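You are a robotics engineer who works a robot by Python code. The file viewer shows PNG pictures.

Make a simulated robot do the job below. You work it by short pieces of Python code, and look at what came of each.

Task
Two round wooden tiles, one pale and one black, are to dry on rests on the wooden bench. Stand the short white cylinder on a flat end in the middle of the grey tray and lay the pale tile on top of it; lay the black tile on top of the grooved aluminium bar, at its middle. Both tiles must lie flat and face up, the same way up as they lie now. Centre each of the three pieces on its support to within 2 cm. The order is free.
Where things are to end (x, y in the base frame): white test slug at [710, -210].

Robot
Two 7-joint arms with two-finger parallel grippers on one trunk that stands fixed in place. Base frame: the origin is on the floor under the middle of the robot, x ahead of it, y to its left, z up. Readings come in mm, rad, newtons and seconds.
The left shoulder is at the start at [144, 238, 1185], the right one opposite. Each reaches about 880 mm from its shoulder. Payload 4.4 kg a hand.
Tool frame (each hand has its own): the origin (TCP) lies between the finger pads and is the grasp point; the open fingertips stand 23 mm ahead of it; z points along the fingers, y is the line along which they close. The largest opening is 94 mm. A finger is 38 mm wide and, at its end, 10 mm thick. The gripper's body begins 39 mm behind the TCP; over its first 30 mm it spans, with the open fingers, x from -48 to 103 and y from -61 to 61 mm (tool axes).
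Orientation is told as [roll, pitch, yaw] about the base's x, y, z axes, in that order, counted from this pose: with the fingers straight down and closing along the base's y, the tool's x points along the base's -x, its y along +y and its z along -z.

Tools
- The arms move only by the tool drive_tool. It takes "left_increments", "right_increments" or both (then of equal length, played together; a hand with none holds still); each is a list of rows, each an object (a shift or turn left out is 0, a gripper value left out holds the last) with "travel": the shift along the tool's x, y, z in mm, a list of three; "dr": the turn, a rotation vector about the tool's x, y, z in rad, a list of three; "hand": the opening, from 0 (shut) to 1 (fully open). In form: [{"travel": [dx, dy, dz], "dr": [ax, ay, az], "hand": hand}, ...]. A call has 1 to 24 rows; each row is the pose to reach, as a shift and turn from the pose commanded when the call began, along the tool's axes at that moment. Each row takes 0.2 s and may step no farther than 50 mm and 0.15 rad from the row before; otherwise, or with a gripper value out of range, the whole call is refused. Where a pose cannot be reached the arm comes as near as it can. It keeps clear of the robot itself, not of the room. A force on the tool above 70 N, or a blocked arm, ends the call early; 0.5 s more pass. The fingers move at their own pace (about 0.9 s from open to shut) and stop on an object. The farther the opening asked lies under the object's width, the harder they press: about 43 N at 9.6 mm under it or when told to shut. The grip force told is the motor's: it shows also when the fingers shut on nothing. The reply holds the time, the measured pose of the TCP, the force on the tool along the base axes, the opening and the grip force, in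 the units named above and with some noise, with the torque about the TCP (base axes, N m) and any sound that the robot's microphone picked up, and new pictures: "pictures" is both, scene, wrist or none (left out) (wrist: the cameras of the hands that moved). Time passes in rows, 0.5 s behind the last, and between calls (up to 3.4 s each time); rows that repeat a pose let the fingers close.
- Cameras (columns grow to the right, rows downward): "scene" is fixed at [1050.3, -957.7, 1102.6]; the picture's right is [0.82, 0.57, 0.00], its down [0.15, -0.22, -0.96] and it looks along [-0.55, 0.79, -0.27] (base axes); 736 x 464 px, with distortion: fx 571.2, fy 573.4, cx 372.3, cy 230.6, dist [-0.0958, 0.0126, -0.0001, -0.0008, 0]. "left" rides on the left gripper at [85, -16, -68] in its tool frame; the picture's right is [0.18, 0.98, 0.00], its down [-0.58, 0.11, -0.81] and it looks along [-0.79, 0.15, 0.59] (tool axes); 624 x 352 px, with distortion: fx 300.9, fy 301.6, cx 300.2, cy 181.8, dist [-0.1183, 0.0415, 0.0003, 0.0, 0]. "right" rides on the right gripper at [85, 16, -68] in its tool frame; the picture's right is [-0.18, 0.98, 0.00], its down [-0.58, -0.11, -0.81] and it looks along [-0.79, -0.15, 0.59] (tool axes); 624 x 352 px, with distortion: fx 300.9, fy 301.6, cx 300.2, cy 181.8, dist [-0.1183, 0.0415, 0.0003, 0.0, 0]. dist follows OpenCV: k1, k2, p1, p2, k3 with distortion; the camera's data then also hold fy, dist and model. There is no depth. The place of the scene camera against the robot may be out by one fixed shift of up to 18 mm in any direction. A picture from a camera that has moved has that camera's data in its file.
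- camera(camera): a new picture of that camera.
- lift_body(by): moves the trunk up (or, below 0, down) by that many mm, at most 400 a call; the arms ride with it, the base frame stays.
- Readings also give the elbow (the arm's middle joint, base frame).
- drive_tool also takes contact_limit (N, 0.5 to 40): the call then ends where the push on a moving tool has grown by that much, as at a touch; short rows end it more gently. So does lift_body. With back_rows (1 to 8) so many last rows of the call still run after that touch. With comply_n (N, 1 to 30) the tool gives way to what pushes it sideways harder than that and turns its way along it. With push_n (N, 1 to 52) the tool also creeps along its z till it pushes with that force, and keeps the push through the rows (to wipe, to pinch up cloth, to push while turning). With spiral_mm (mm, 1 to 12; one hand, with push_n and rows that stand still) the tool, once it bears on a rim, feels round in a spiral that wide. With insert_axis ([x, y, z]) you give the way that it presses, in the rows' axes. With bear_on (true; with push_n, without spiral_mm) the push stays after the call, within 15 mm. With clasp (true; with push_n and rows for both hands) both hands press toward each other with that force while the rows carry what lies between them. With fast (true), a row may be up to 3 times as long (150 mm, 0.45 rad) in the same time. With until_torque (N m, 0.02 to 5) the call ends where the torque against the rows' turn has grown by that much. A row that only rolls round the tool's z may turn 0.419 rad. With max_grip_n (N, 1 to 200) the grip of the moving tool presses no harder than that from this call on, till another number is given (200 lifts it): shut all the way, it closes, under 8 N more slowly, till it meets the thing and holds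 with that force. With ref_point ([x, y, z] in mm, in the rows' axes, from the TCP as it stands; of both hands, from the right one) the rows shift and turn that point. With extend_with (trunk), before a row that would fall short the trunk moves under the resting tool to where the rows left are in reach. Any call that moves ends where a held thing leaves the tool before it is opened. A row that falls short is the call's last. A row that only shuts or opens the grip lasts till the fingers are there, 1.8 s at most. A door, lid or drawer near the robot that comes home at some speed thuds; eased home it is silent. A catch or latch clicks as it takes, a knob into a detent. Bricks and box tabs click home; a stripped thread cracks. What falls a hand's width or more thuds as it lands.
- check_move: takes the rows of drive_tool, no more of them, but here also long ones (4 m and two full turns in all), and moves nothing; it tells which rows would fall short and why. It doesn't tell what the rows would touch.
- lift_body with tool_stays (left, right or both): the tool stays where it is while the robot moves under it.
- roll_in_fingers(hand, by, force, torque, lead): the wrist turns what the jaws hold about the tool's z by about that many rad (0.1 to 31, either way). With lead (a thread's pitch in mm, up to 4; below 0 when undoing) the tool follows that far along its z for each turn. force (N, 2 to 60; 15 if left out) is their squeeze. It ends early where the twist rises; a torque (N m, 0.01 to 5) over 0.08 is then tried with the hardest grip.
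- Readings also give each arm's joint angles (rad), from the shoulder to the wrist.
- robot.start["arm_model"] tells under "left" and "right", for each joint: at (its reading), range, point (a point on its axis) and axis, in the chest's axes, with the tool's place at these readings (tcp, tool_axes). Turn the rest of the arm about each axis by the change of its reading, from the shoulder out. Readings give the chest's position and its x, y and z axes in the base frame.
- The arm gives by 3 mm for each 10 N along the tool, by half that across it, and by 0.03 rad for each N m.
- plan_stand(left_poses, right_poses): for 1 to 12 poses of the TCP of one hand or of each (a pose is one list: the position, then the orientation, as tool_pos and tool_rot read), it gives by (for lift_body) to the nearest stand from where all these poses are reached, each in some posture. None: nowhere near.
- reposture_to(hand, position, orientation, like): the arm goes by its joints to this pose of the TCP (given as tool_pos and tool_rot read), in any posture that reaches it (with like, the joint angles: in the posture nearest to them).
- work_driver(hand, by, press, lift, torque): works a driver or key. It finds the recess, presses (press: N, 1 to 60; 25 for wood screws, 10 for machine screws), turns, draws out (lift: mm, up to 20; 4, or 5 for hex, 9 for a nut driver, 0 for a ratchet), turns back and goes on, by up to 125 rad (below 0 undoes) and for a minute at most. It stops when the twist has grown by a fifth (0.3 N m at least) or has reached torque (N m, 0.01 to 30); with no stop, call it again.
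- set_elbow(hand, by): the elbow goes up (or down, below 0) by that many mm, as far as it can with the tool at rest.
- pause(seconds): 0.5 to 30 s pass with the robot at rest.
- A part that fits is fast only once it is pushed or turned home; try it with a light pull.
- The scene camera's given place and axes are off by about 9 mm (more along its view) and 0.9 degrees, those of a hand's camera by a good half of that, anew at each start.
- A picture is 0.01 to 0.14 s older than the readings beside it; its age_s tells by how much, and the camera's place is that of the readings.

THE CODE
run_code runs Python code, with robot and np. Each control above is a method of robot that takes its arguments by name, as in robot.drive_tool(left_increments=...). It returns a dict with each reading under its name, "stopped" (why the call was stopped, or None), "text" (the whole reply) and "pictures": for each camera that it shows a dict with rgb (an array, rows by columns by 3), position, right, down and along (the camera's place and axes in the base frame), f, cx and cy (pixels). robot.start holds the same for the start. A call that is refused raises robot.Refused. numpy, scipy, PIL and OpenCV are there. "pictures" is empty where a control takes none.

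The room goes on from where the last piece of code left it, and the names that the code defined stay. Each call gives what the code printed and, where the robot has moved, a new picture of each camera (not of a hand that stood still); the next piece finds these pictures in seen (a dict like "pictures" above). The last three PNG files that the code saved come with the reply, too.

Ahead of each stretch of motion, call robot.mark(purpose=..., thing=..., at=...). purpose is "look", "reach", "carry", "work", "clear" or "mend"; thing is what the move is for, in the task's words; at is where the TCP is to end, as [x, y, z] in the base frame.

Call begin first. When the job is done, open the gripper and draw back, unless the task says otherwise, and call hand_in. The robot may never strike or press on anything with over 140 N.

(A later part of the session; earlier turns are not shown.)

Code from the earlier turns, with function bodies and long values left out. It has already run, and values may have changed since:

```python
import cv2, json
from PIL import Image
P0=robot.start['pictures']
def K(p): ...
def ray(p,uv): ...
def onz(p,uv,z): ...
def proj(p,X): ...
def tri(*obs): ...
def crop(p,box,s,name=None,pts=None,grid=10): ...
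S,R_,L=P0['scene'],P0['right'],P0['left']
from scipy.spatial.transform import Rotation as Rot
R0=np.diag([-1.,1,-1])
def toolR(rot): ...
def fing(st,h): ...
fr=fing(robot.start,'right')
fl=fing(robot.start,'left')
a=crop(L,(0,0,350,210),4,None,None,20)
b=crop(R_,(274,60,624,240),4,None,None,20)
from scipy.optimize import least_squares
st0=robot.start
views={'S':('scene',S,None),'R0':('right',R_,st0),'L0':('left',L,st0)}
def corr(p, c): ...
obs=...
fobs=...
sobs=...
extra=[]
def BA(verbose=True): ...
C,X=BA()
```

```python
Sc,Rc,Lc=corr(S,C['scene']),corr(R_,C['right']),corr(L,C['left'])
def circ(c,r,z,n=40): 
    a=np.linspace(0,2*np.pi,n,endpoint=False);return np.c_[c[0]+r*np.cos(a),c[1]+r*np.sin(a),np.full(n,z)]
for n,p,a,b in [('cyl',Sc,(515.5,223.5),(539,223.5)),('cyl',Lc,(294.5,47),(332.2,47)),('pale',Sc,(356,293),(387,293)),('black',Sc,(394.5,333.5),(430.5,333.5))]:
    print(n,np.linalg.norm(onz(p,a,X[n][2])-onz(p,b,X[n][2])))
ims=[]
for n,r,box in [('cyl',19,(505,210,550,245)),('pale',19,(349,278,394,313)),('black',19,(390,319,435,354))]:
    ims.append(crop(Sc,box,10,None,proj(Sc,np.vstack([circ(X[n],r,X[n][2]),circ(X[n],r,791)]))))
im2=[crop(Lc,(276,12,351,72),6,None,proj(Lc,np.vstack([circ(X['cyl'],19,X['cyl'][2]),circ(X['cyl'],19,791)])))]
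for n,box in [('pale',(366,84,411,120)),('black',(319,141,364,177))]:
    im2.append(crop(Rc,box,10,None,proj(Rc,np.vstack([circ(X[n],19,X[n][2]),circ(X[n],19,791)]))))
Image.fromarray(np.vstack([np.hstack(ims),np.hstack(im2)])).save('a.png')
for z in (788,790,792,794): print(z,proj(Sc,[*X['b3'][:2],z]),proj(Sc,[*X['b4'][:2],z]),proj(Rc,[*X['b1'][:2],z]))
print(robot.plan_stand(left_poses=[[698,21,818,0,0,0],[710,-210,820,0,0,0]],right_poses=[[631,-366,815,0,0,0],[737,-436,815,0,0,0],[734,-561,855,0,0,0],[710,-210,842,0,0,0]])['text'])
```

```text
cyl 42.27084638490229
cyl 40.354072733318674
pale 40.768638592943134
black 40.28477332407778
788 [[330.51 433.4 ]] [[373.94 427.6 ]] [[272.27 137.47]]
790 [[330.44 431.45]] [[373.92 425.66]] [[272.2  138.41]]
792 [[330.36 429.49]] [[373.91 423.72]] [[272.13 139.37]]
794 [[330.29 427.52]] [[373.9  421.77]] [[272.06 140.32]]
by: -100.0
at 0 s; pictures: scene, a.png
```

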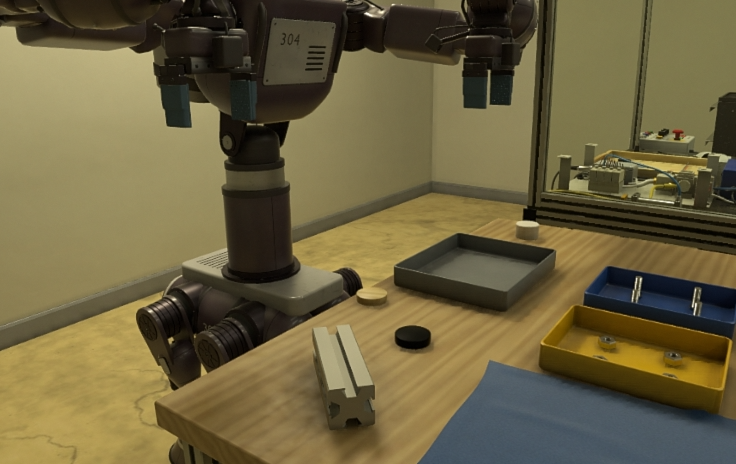

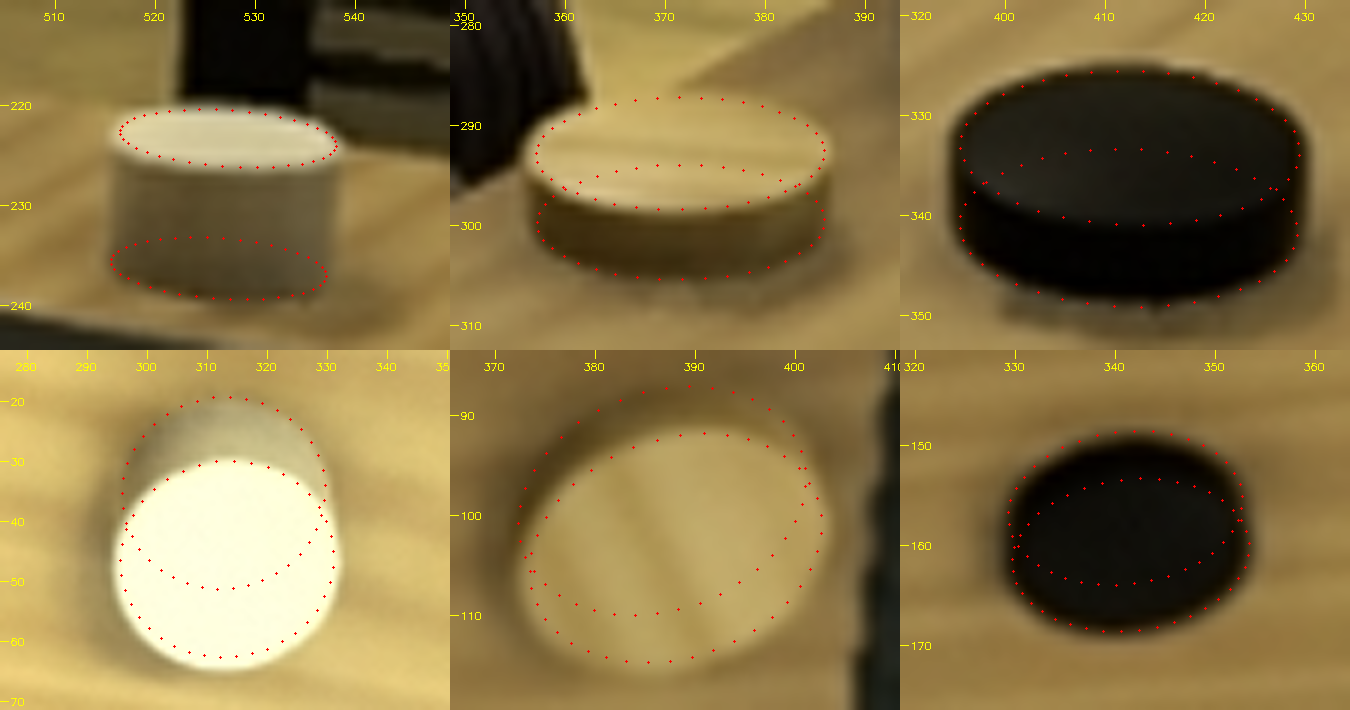

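```python
for yl in (0,-0.3,-0.6):
    print('L',yl,robot.plan_stand(left_poses=[[698,21,820,0,0,0],[698,21,880,0,0,0],[711,-211,820,0,0,yl],[711,-211,890,0,0,yl]])['text'],
      robot.plan_stand(left_poses=[[725,-225,805,0,0,yl]])['text'])
for yr in (0,-0.3,-0.7):
    print('R',yr,robot.plan_stand(right_poses=[[631,-366,815,0,0,0],[737,-436,815,0,0,yr],[734,-561,852,0,0,yr],[734,-561,900,0,0,yr],[710,-210,842,0,0,0]])['text'],
      robot.plan_stand(right_poses=[[752,-440,805,0,0,yr],[750,-570,842,0,0,yr]])['text'])
```

```text
L 0 by: -100.0 by: None
L -0.3 by: -100.0 by: None
L -0.6 by: -100.0 by: None
R 0 by: -100.0 by: -100.0
R -0.3 by: -100.0 by: -100.0
R -0.7 by: -100.0 by: -100.0
at 0 s; pictures: scene
```

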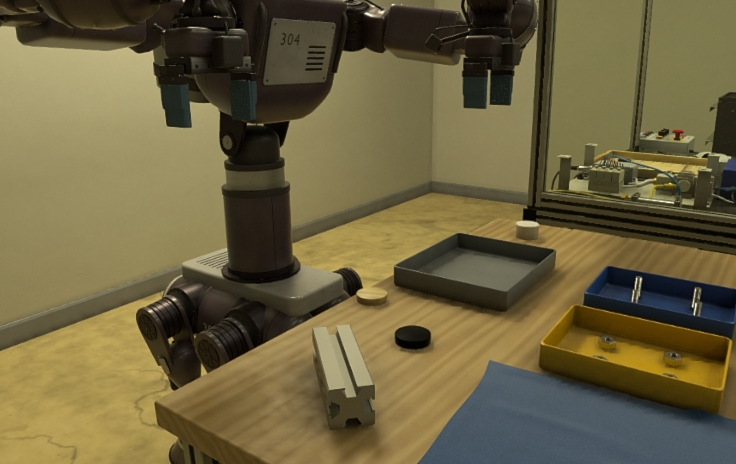

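```python
for d in (0,3,6,9,12):
    print(d,[robot.plan_stand(left_poses=[[711+d,-211-d,z,0,0,-0.3]])['text'] for z in (815,860,900)])
print('R cyl',[robot.plan_stand(right_poses=[[698+d,21+d,818,0,0,0.3]])['text'] for d in (0,20,40)])
def rows_to(hand,path,start=None):
    """path: list of (pos, rpy, opening or None) in the base frame"""
    p0,r0=start or cmd[hand]; Rt=toolR(r0); out=[]
    for p,r,g in path:
        row={'travel':[float(v) for v in Rt.T@(np.array(p)-p0)],'dr':[float(v) for v in Rot.from_matrix(Rt.T@toolR(r)).as_rotvec()]}
        if g is not None: row['hand']=float(g)
        out.append(row)
    return out
cmd={h:(np.array(st0[h+'_tool_pos']),np.array(st0[h+'_tool_rot'])) for h in('left','right')}
print(robot.check_move(left_increments=rows_to('left',[([698,21,880],[0,0,0],None),([698,21,820],[0,0,0],None),([698,21,880],[0,0,0],None),([711,-211,880],[0,0,0],None),([711,-211,822],[0,0,0],None)]))['text'])
print(robot.check_move(right_increments=rows_to('right',[([737,-436,870],[0,0,0],None),([737,-436,816],[0,0,0],None),([734,-561,890],[0,0,0],None),([734,-561,854],[0,0,0],None),([631,-366,816],[0,0,0],None),([711,-211,842],[0,0,0],None)]))['text'])
```

```text
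0 ['by: -100.0', 'by: -100.0', 'by: -100.0']
3 ['by: -100.0', 'by: -100.0', 'by: -100.0']
6 ['by: -100.0', 'by: -100.0', 'by: -100.0']
9 ['by: -100.0', 'by: -100.0', 'by: -100.0']
12 ['by: -100.0', 'by: -100.0', 'by: -100.0']
R cyl ['by: 0.0', 'by: None', 'by: None']
left hand would fall short: row 4, 5 (row 4: the arm would meet the robot's body; short by 29.0 mm and 0.0 rad; the last pose is in reach with the trunk moved by -100.0 mm; with extend_with the robot looks for a place from which the rows are in reach)
every row is in reach
at 0 s; pictures: scene
```

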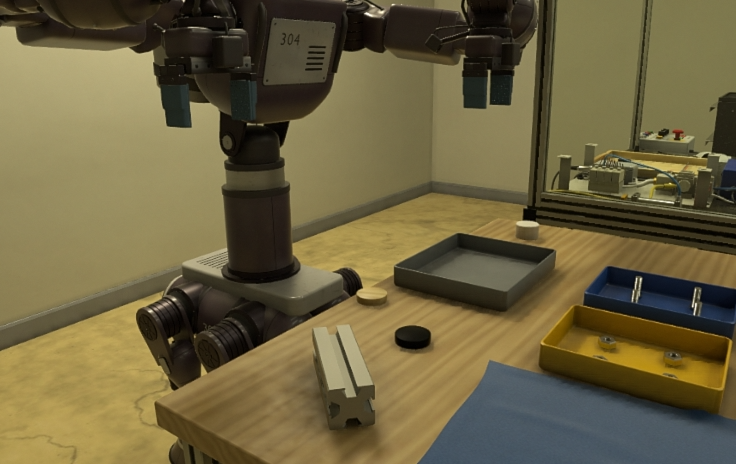

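```python
print(tri((Sc,(529,214)),(Lc,(523,11))))
print('red button',tri((Sc,(678,133)),(Lc,(521,210))))
print('bench corner',onz(Sc,(498,218),792),onz(Sc,(155,402.5),792))
```

```text
(array([622.15, 248.71, 772.77]), [3.6, 3.6])
red button (array([865.48, 394.25, 920.85]), [36.2, 36.2])
bench corner [606.47 104.7  792.  ] [ 607.06 -680.53  792.  ]
at 0 s; pictures: none, as the robot has not moved
```

```python
def br(p,g=0.6):
    q=dict(p);q['rgb']=(255*(p['rgb']/255.)**g).astype(np.uint8);return q
crop(br(S),(420,0,736,260),4,'a.png',None,20)
crop(br(L),(380,0,624,352),4,'b.png',None,20)
```

```text
at 0 s; pictures: a.png, b.png
```

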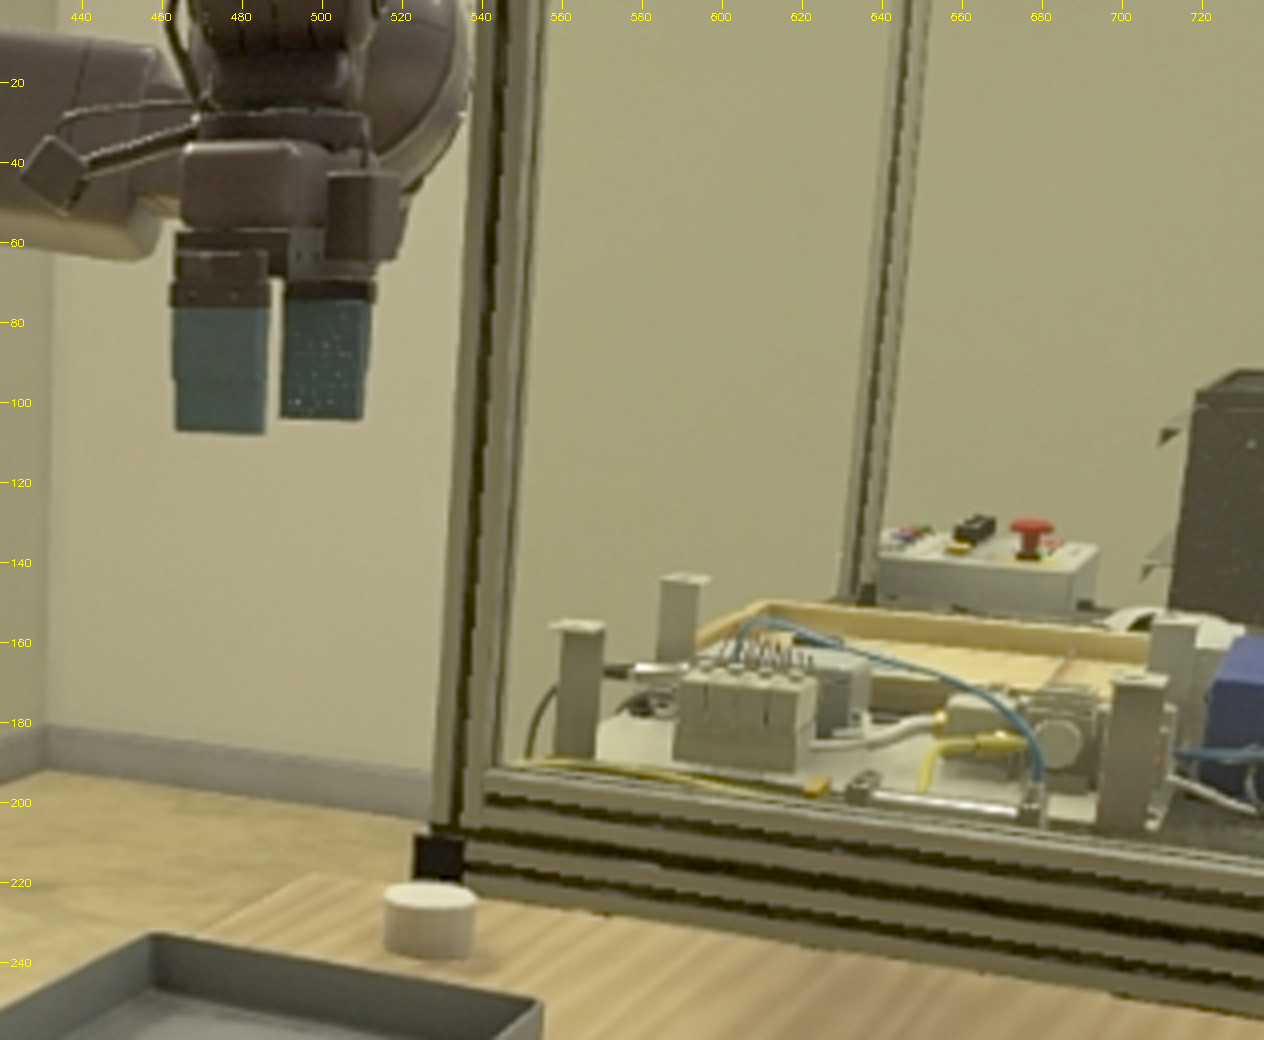

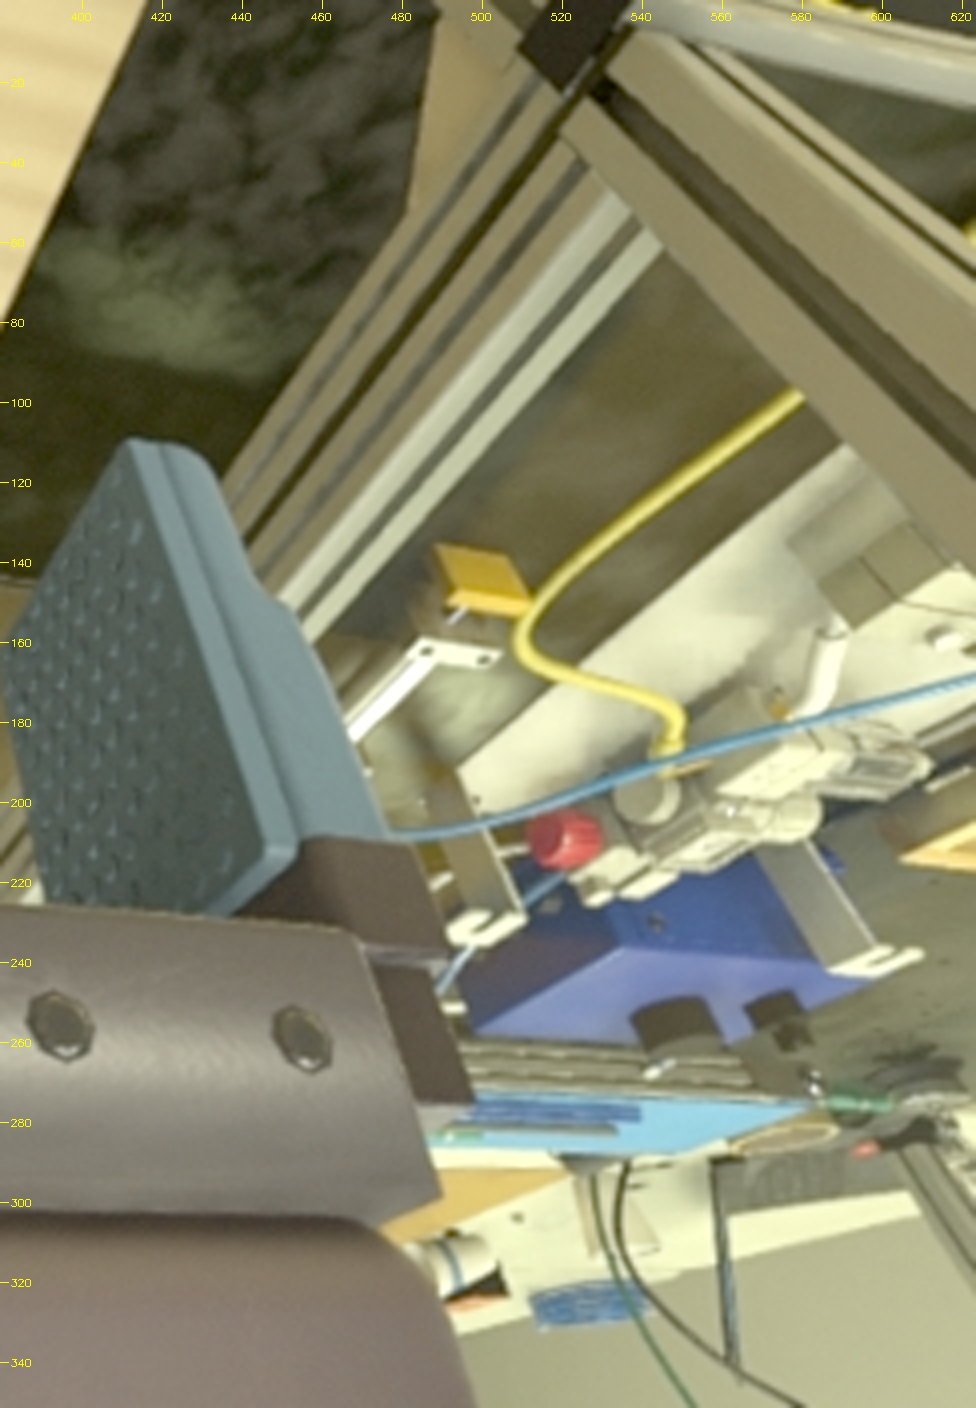

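```python
print('post',tri((Sc,(523,208.5)),(Lc,(531,-3))),tri((Sc,(535.5,209)),(Lc,(521,23))))
def bez(ctrl,n=400):
    ctrl=np.array(ctrl,float);t=np.linspace(0,1,n)[:,None]
    from math import comb
    m=len(ctrl)-1
    return sum(comb(m,i)*t**i*(1-t)**(m-i)*ctrl[i] for i in range(m+1))
def prof(n,ramp=3):
    v=np.array([min(1,(i+.7)/ramp,(n-i-.5)/ramp) for i in range(n)]);return np.cumsum(v)/v.sum()
def mkpath(hand,ctrl,rot=None,g=None,step=42,n=None,ramp=3,start=None,curve=None):
    p0,r0=start or cmd[hand]
    c=bez([p0]+list(ctrl)) if curve is None else curve
    s=np.r_[0,np.cumsum(np.linalg.norm(np.diff(c,axis=0),axis=1))]
    if n is None:
        n=2
        while np.diff(np.r_[0,prof(n,ramp)]).max()*s[-1]>step: n+=1
    rot=r0 if rot is None else np.array(rot,float)
    return [(np.array([np.interp(u*s[-1],s,c[:,k]) for k in range(3)]),r0+(rot-r0)*u,g) for u in prof(n,ramp)]
pr=mkpath('right',[[690,-10,1010],[698,21,885]],rot=[0,0,0],g=0.72)
pl=mkpath('left',[[540,50,1042],[490,150,1042]],n=9); pl+= [pl[-1]]*(len(pr)-len(pl))
print(len(pr))
more=[([698,21,820],[0,0,0],None),([703,26,815],[0,0,0],None),([698,21,880],[0,0,0],None),([711,-211,880],[0,0,0],None),([711,-211,820],[0,0,0],None)]
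print(robot.check_move(right_increments=rows_to('right',pr+more),left_increments=rows_to('left',pl+[pl[-1]]*len(more)))['text'])
```

```text
post (array([607.93, 240.19, 783.38]), [0.6, 0.6]) (array([633.31, 249.64, 784.13]), [0.9, 0.9])
17
every row is in reach
at 0 s; pictures: scene
```

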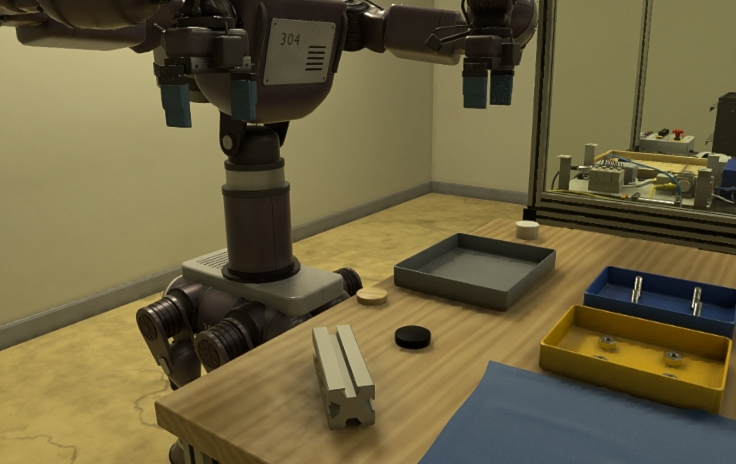

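```python
log=[]
def go(right=None,left=None,**kw):
    a={}
    if right: a['right_increments']=rows_to('right',right)
    if left: a['left_increments']=rows_to('left',left)
    r=robot.drive_tool(**a,**kw); log.append(r)
    for h,p in(('right',right),('left',left)):
        if p:
            cmd[h]=(np.array(p[-1][0],float),np.array(p[-1][1],float)) if not r['stopped'] else (np.array(r[h+'_tool_pos']),np.array(p[-1][1],float))
            print(h,'pos',r[h+'_tool_pos'],'rot',r[h+'_tool_rot'],'F',r[h+'_contact_force'],'gap',r[h+'_finger_gap'],r[h+'_finger_force'],'elbow',r[h+'_elbow'],'q',r[h+'_joint angles'])
    print('t',r['clock'],'stopped',r['stopped'],'chest',r['chest position'],{k:v for k,v in r.items() if k not in st0})
    return r
pr=mkpath('right',[[690,-10,1010],[698,21,875]],rot=[0,0,0],g=0.72)
pl=mkpath('left',[[540,50,1042],[490,150,1042]],n=9); pl+= [pl[-1]]*(len(pr)-len(pl))
robot.mark(purpose='reach',thing='short white cylinder',at=[698,21,820])
r1=go(pr,pl)
```

```text
right pos [697.2, 20.5, 874.2] rot [-0.002, -0.001, -0.002] F [0.2, 0.1, -0.3] gap 67.8 0.2 elbow [493.7, -259.8, 1049.8] q [1.426, 0.403, -1.073, 1.208, 1.176, -1.567, 1.033]
left pos [491.8, 149.3, 1041.8] rot [-0.001, -0.001, 0.0] F [-0.3, 0.3, 0.0] gap 94.1 0.3 elbow [427.5, 488.6, 1158.3] q [1.421, 1.101, -0.951, 2.276, -1.553, 1.703, -1.67]
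t 4.6 stopped None chest [98.5, 0.3, 1175.8] {"left joints allow a turn about the tool's z of": [1.222, -4.538], "right joints allow a turn about the tool's z of": [2.443, -4.014]}
at 5 s; pictures: scene, right, left
```

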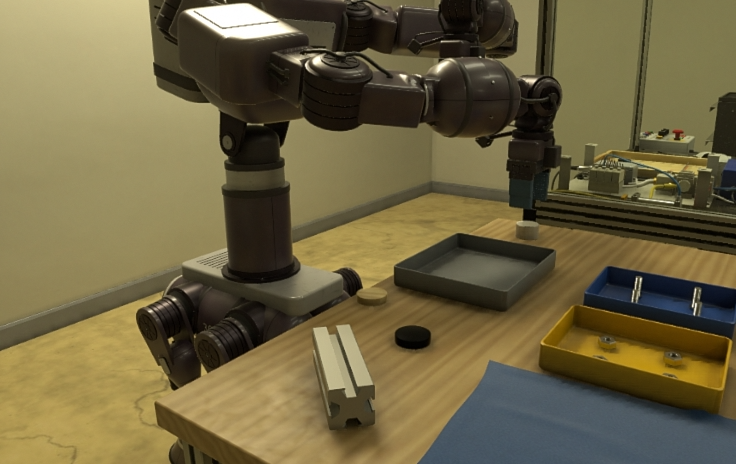

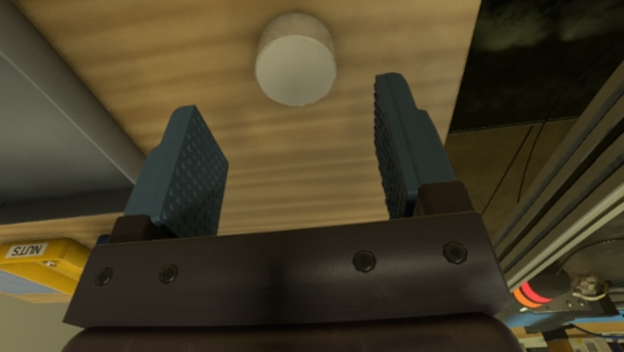

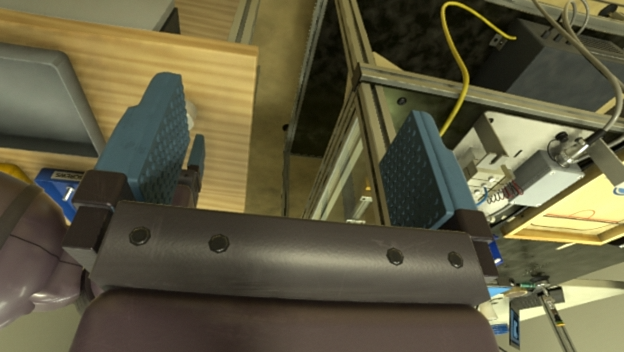

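```python
s1=dict(seen)
R1=corr(s1['right'],C['right'])
crop(R1,(240,0,350,120),8,'a.png',proj(R1,np.vstack([circ(X['cyl'],20,X['cyl'][2]),circ(X['cyl'],20,792)])))
S1=corr(s1['scene'],C['scene'])
crop(br(S1),(495,165,565,245),10,'b.png',proj(S1,fing(r1,'right')))
L1=corr(s1['left'],C['left'])
crop(L1,(0,20,280,200),4,'c.png',proj(L1,[X['t2'],X['t3'],X['cyl'],[606.5,104.7,792]]),20)
```

```text
at 5 s; pictures: a.png, b.png, c.png
```

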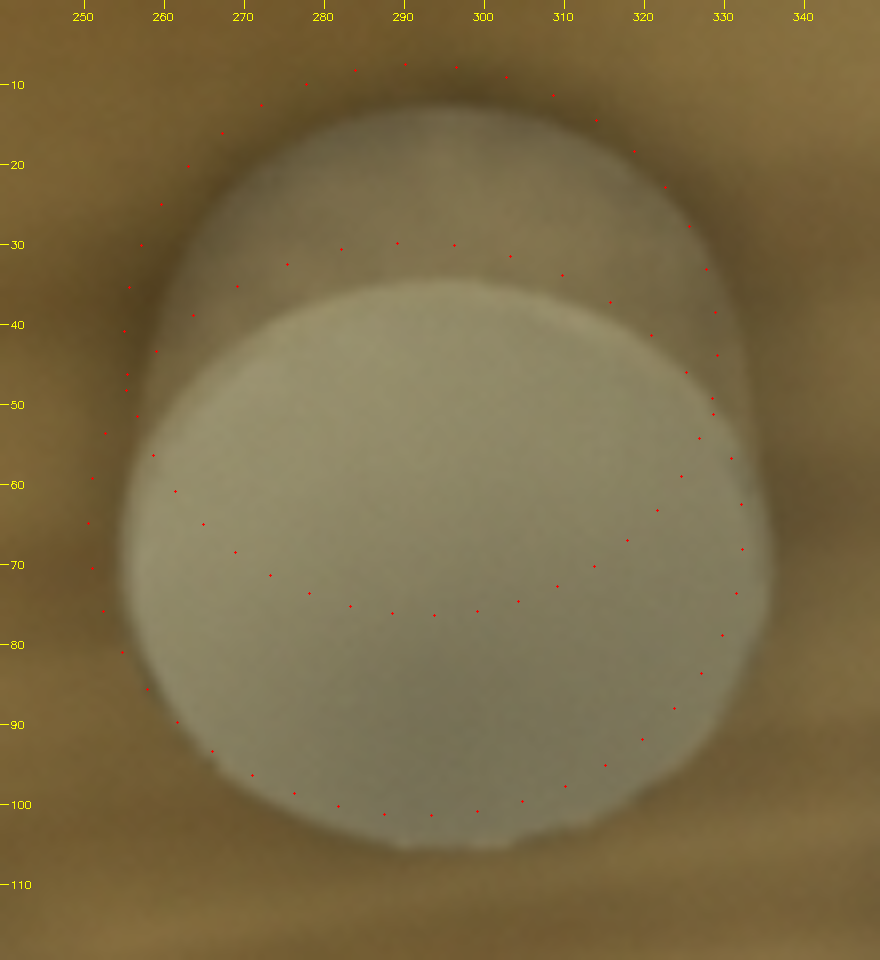

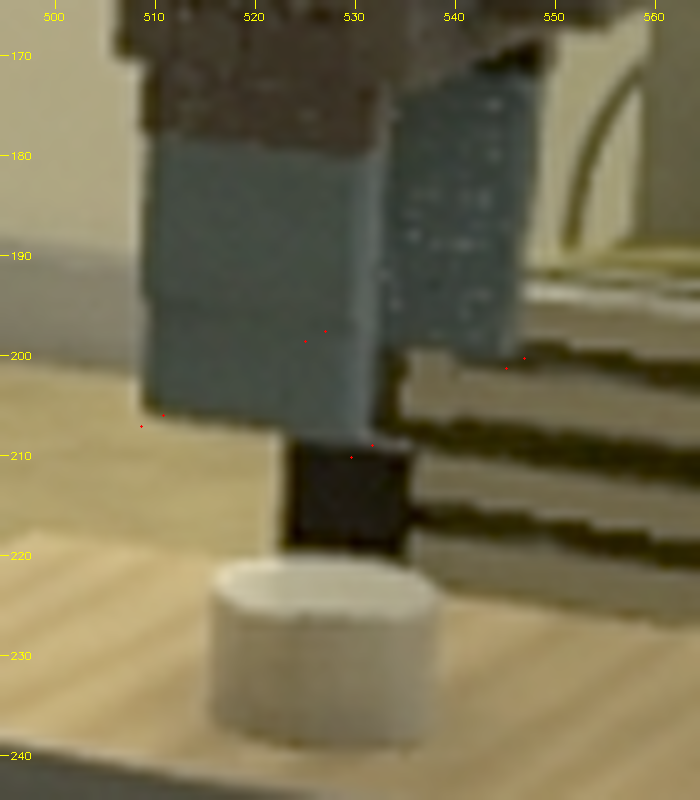

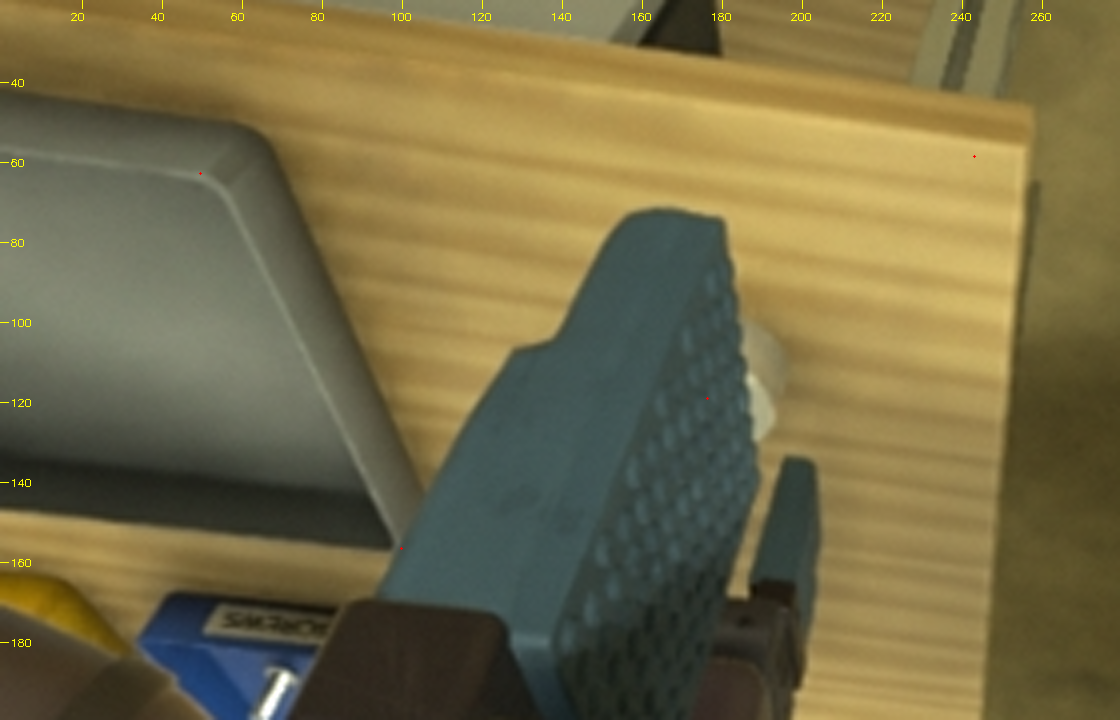

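```python
def fitc(p,uvs,z):
    Q=np.array([onz(p,u,z)[:2] for u in uvs]);A=np.c_[2*Q,np.ones(len(Q))];s=np.linalg.lstsq(A,(Q**2).sum(1),rcond=None)[0]
    r=np.sqrt(s[2]+s[0]**2+s[1]**2);return np.array([s[0],s[1],z]),r,np.std(np.linalg.norm(Q-s[:2],axis=1))
def unz(box,s,pts): return [(box[0]+x/s-.5,box[1]+y/s-.5) for x,y in pts]
rim=unz((240,0),8,[(445,279),(120,560),(774,575),(445,851),(220,775),(700,750),(250,338),(660,350)])
c,r,e=fitc(R1,rim,815.2);print(c,r,e)
views['R1']=('right',s1['right'],r1);views['L1']=('left',s1['left'],r1)
obs+=[('cyl','R1',tuple(proj(R1,c)[0]),.8),('t2','L1',(53.5,63),1.5),('t3','L1',(100,156.5),1.5)]
fobs+=[('S','right',r1,-1,1,1,(508.6,205.7),.6),('S','right',r1,-1,-1,0,(531.7,208.2),.7),('S','right',r1,1,-1,1,(546.3,199.5),.7),('L1','right',r1,1,1,0,(195.5,133.5),1),
 ('R1','right',r1,-1,1,0,(195.5,104.5),2),('R1','right',r1,-1,-1,0,(228.5,164),2),('R1','right',r1,1,1,0,(375,75),2)]
C,X=BA()
```

```text
[700.68  22.25 815.2 ] 20.391939085878285 0.11986799869895291
cost 41.66796293546692 156 65
scene [ 0.63  3.6  29.44] [-0.84 -0.53  0.39]
right [ 4.15  1.47 -0.86] [0.1  0.08 0.26]
left [ 3.73  1.02 -9.68] [-0.21 -0.08  0.1 ]
[18.32 23.21  0.46  9.85] [ 27.54 -46.92  38.42  21.08]
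b1 [ 675.07 -535.1   830.37] [1.85 1.24 1.42]
b2 [ 701.03 -507.06  830.33] [1.81 1.28 1.43]
b3 [ 763.68 -616.27  830.31] [2.39 1.48 1.45]
b4 [ 789.73 -588.23  830.35] [2.36 1.58 1.45]
black [ 735.77 -435.76  799.73] [1.75 1.63 1.57]
cloth [ 827.81 -429.91  790.75] [2.02 2.01 1.9 ]
cyl [699.04  21.95 814.4 ] [0.74 0.45 1.2 ]
n1 [ 925.01 -336.82  800.56] [1.73 1.69 1.66]
pale [ 630.07 -365.88  799.69] [1.23 1.04 1.28]
t1 [ 627.26 -308.79  819.04] [1.97 2.27 1.2 ]
t2 [ 627.16 -112.19  818.99] [1.23 1.38 1.19]
t3 [ 793.58 -111.78  819.01] [1.37 1.37 1.19]
t4 [ 793.89 -308.36  819.02] [1.71 1.84 1.2 ]
[]
at 5 s; pictures: none, as the robot has not moved
```

```python
robot.mark(purpose='reach',thing='short white cylinder',at=[700,22,820])
p=mkpath('right',[[700.5,22.3,850],[700.5,22.3,820]],step=22,ramp=2)
p+=[(p[-1][0],p[-1][1],0.0)]
print(len(p))
r2=go(p,max_grip_n=20)
```

```text
5
right pos [701.9, 21.7, 837.1] rot [-0.001, -0.007, 0.002] F [-2.2, -5.1, 35.4] gap 0.1 33.9 elbow [488.3, -247.4, 1034.5] q [1.391, 0.354, -1.086, 1.112, 1.131, -1.504, 0.979]
t 10.8 stopped None chest [94.4, -1.0, 1177.4] {"right joints allow a turn about the tool's z of": [2.443, -4.014]}
at 11 s; pictures: scene, right
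```

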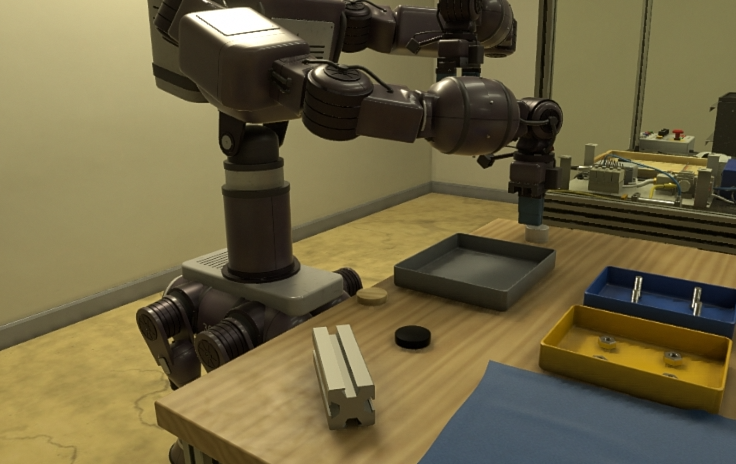

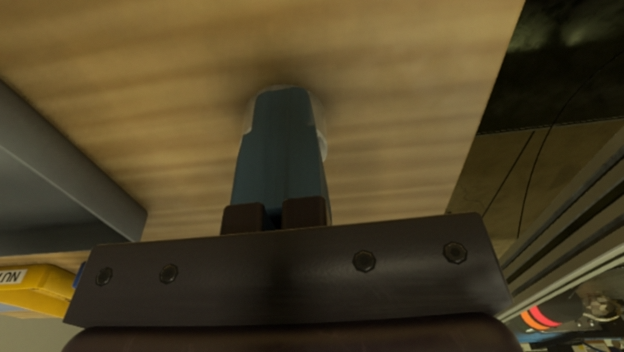

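```python
print(r2['text'])
s2=dict(seen)
R2=corr(s2['right'],C['right']);S2=corr(s2['scene'],C['scene'])
cy=np.vstack([circ([700,22],20,814.4),circ([700,22],20,791)])
crop(br(R2),(210,50,370,200),6,'a.png',proj(R2,cy))
Image.fromarray(np.hstack([crop(br(s1['scene']),(495,165,565,255),9),crop(br(S2),(495,165,565,255),9,None,proj(S2,cy))])).save('b.png')
print(rows_to('right',p,start=(np.array([698,21,875.]),np.zeros(3))))
l2=robot.camera(camera='left');print(l2['text'])
crop(l2['pictures']['left'],(100,40,300,220),5,'c.png',None,20)
```

```text
clock: 10.8
left_tool_pos: [487.7, 148.5, 1044.2]
left_tool_rot: [0.0, -0.003, 0.002]
left_contact_force: [-0.3, 0.3, 0.4]
left_ft_torque: [0.0, 0.01, 0.0]
left_finger_gap: 94.1
left_finger_force: 0.0
left_joint angles: [1.419, 1.101, -0.951, 2.276, -1.553, 1.703, -1.672]
left_elbow: [425.9, 485.6, 1162.2]
right_tool_pos: [701.9, 21.7, 837.1]
right_tool_rot: [-0.001, -0.007, 0.002]
right_contact_force: [-2.2, -5.1, 35.4]
right_ft_torque: [-0.13, 0.05, 0.01]
right_finger_gap: 0.1
right_finger_force: 33.9
right_joint angles: [1.391, 0.354, -1.086, 1.112, 1.131, -1.504, 0.979]
right_elbow: [488.3, -247.4, 1034.5]
right joints allow a turn about the tool's z of: [2.443, -4.014]
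trunk travel left (down, up): [-183.0, 205.0]
chest position: [94.4, -1.0, 1177.4]
chest axes: [[0.9657, 0.0001, -0.2597], [0.0, 1.0, 0.0005], [0.2597, -0.0005, 0.9657]]
[{'travel': [-0.7838968110262385, 0.4076263417336463, 8.721210844835241], 'dr': [0.0, 0.0, 0.0]}, {'travel': [-2.031442015027892, 1.0563498478145235, 29.961760230066034], 'dr': [0.0, 0.0, 0.0]}, {'travel': [-2.47229049659029, 1.2855910582269452, 48.738652512467866], 'dr': [0.0, 0.0, 0.0]}, {'travel': [-2.5, 1.3000000000000007, 55.0], 'dr': [0.0, 0.0, 0.0]}, {'travel': [-2.5, 1.3000000000000007, 55.0], 'dr': [0.0, 0.0, 0.0], 'hand': 0.0}]
taken
at 11 s; pictures: a.png, b.png, c.png
```

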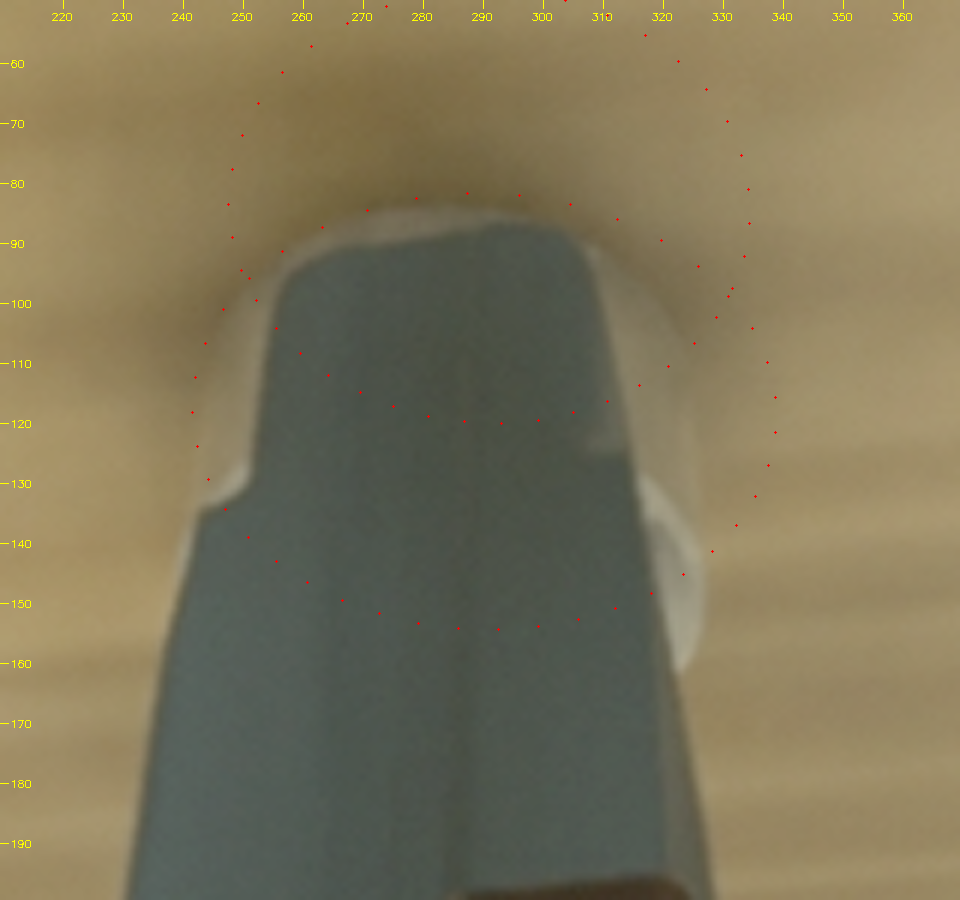

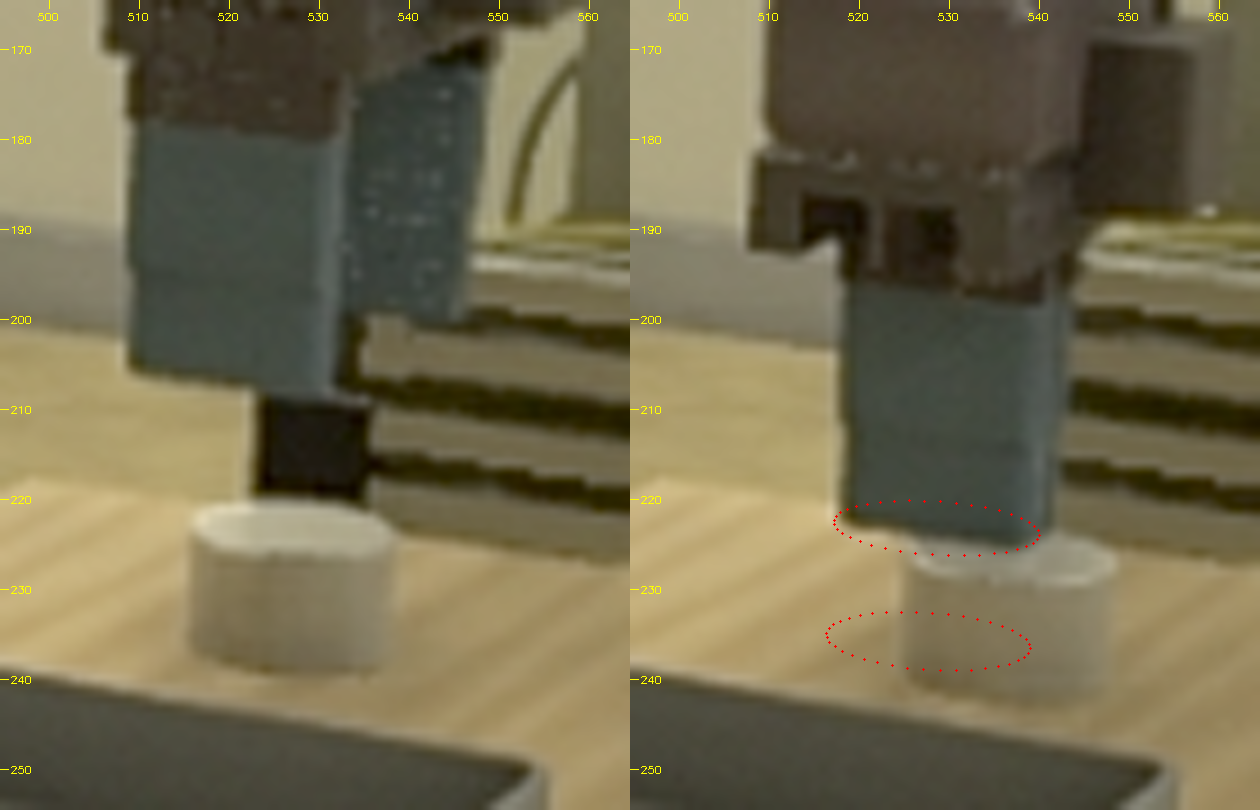

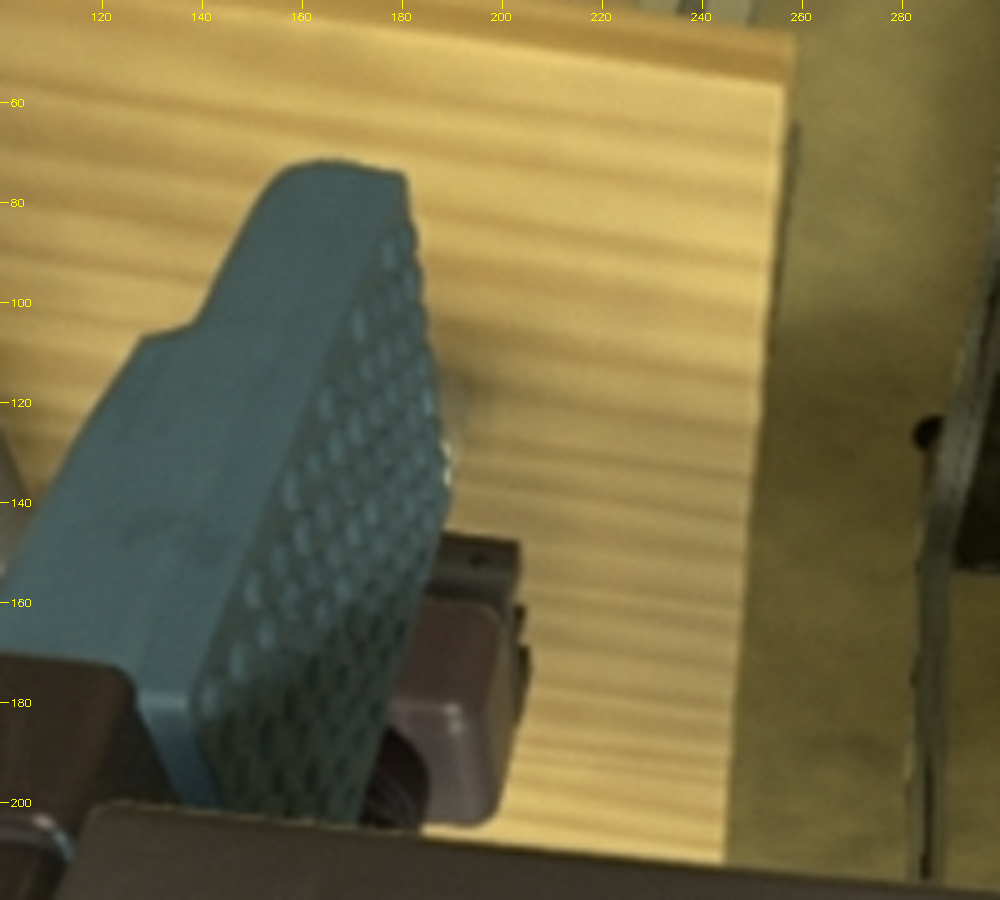

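```python
rimb=unz((210,50),6,[(430,206),(330,222),(262,262),(222,320),(540,222),(620,265),(675,335),(697,420)])
print(fitc(R2,rimb,791))
def fitfixed(p,uvs,z,r):
    Q=np.array([onz(p,u,z)[:2] for u in uvs]);c0=fitc(p,uvs,z)[0][:2]
    return least_squares(lambda c:np.linalg.norm(Q-c,axis=1)-r,c0).x
print(fitfixed(R2,rimb,791,20.3), onz(S2,(536.8,226.4),814.4), onz(corr(S,C['scene']),(527.2,223.3),814.4))
print(robot.check_move(right_increments=rows_to('right',[([701,22,855],[0,0,0],None),([721,16,855],[0,0,0],None),([721,16,819],[0,0,0],None),([721,16,880],[0,0,0],None)]))['text'])
```

```text
(array([717.72,  14.68, 791.  ]), np.float64(20.9154091351498), np.float64(0.2475628471659372))
[717.01  15.01] [719.89   9.32 814.4 ] [698.6   19.14 814.4 ]
every row is in reach
at 11 s; pictures: scene
```

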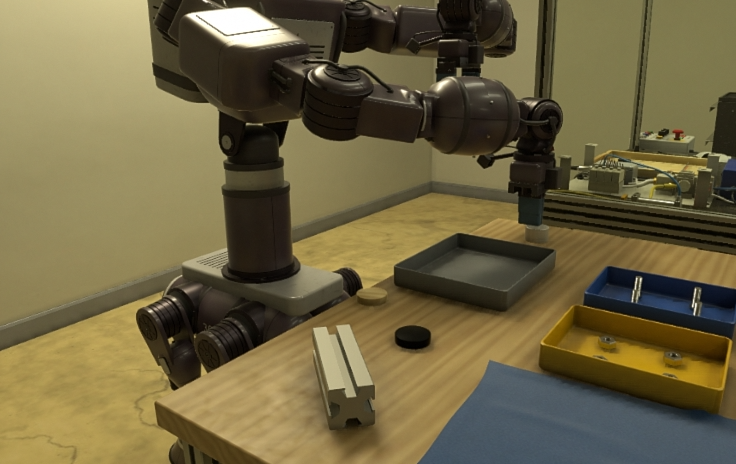

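```python
robot.mark(purpose='mend',thing='short white cylinder',at=[718,15,853])
Z=np.zeros(3)
p=[([700.5,22.3,835],Z,None),([700.5,22.3,848],Z,None),([703,21,853],Z,0.9),([709,19,854],Z,0.9),([715,16,854],Z,0.9),([718,15,853],Z,0.9)]
r3=go(p)
```

```text
right pos [717.9, 13.5, 851.2] rot [-0.003, 0.0, 0.002] F [-0.2, -0.3, 0.3] gap 84.7 0.0 elbow [491.6, -244.7, 1044.1] q [1.415, 0.361, -1.061, 1.077, 1.145, -1.525, 0.939]
t 13.1 stopped None chest [98.5, -0.3, 1174.6] {"right joints allow a turn about the tool's z of": [2.618, -4.014]}
at 13 s; pictures: scene, right
```

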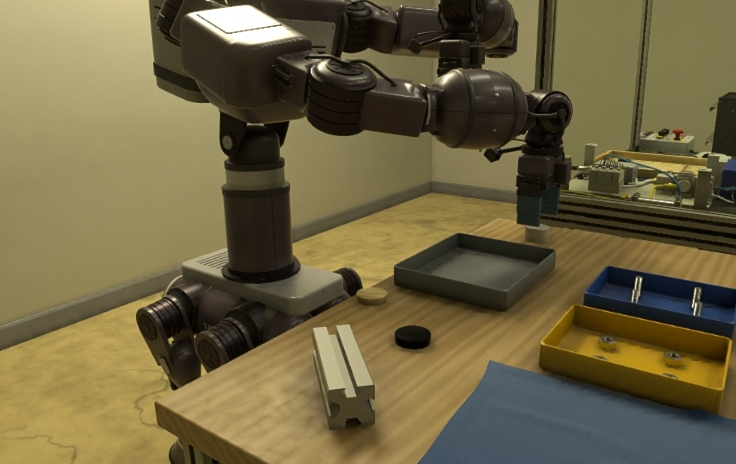

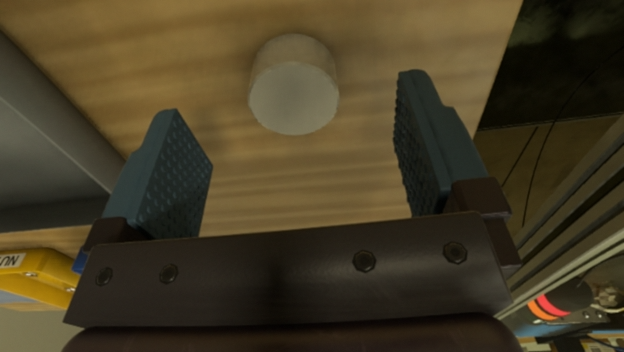

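```python
s3=dict(seen);R3=corr(s3['right'],C['right'])
print(fitc(R3,[(248,99),(339,99),(294,135),(294,61.5),(262,125),(326,125)],814.3))
cy=np.vstack([circ([718,15],20.3,814.3),circ([718,15],20.3,791)])
crop(R3,(230,20,360,150),7,'a.png',proj(R3,cy))
```

```text
(array([718.84,  15.78, 814.3 ]), np.float64(20.219627764704587), np.float64(0.1252576167346533))
at 13 s; pictures: a.png
```

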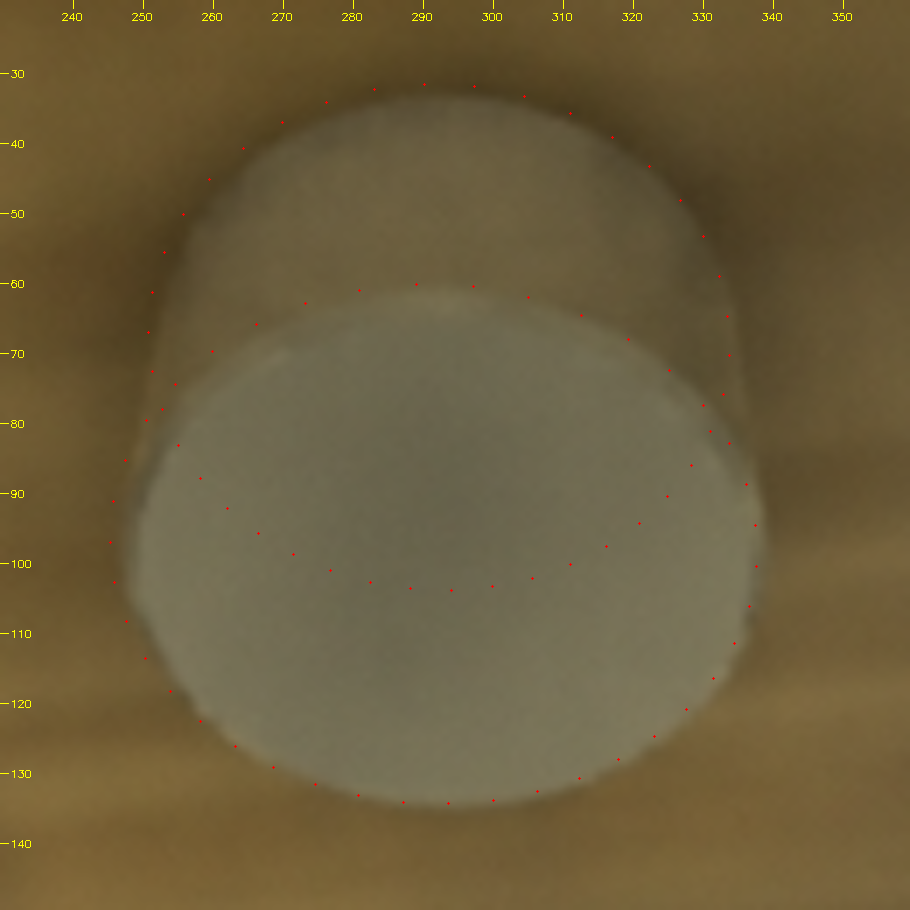

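```python
robot.mark(purpose='reach',thing='short white cylinder',at=[719,16,820])
p=mkpath('right',[[719,16.5,840],[719,16.5,821]],step=12,ramp=2,g=0.9)
r4=go(p,contact_limit=6,pictures='wrist')
Image.fromarray(r4['pictures']['right']['rgb']).save('a.png')
if not r4['stopped'] and np.linalg.norm(np.array(r4['right_tool_pos'])-[719,16,820])<4:
    r5=go([(cmd['right'][0],Z,0.0)],max_grip_n=20)
```

```text
right pos [717.8, 14.9, 821.9] rot [-0.001, 0.0, 0.002] F [-0.4, -0.9, 0.4] gap 84.7 0.1 elbow [488.6, -237.0, 1032.8] q [1.398, 0.332, -1.098, 1.012, 1.143, -1.463, 0.916]
t 15.4 stopped None chest [98.1, -0.4, 1175.0] {"right joints allow a turn about the tool's z of": [2.618, -3.84]}
right pos [717.9, 15.0, 821.6] rot [-0.001, 0.0, 0.002] F [-1.3, 0.1, -0.3] gap 40.1 20.8 elbow [485.5, -236.9, 1029.7] q [1.398, 0.332, -1.098, 1.012, 1.141, -1.463, 0.916]
t 18.6 stopped None chest [98.2, -0.3, 1174.9] {'left_mean force': [-0.09, -0.04, -0.05], 'right_mean force': [0.01, 0.0, 0.08], "right joints allow a turn about the tool's z of": [2.618, -3.84]}
at 19 s; pictures: scene, right, a.png
```

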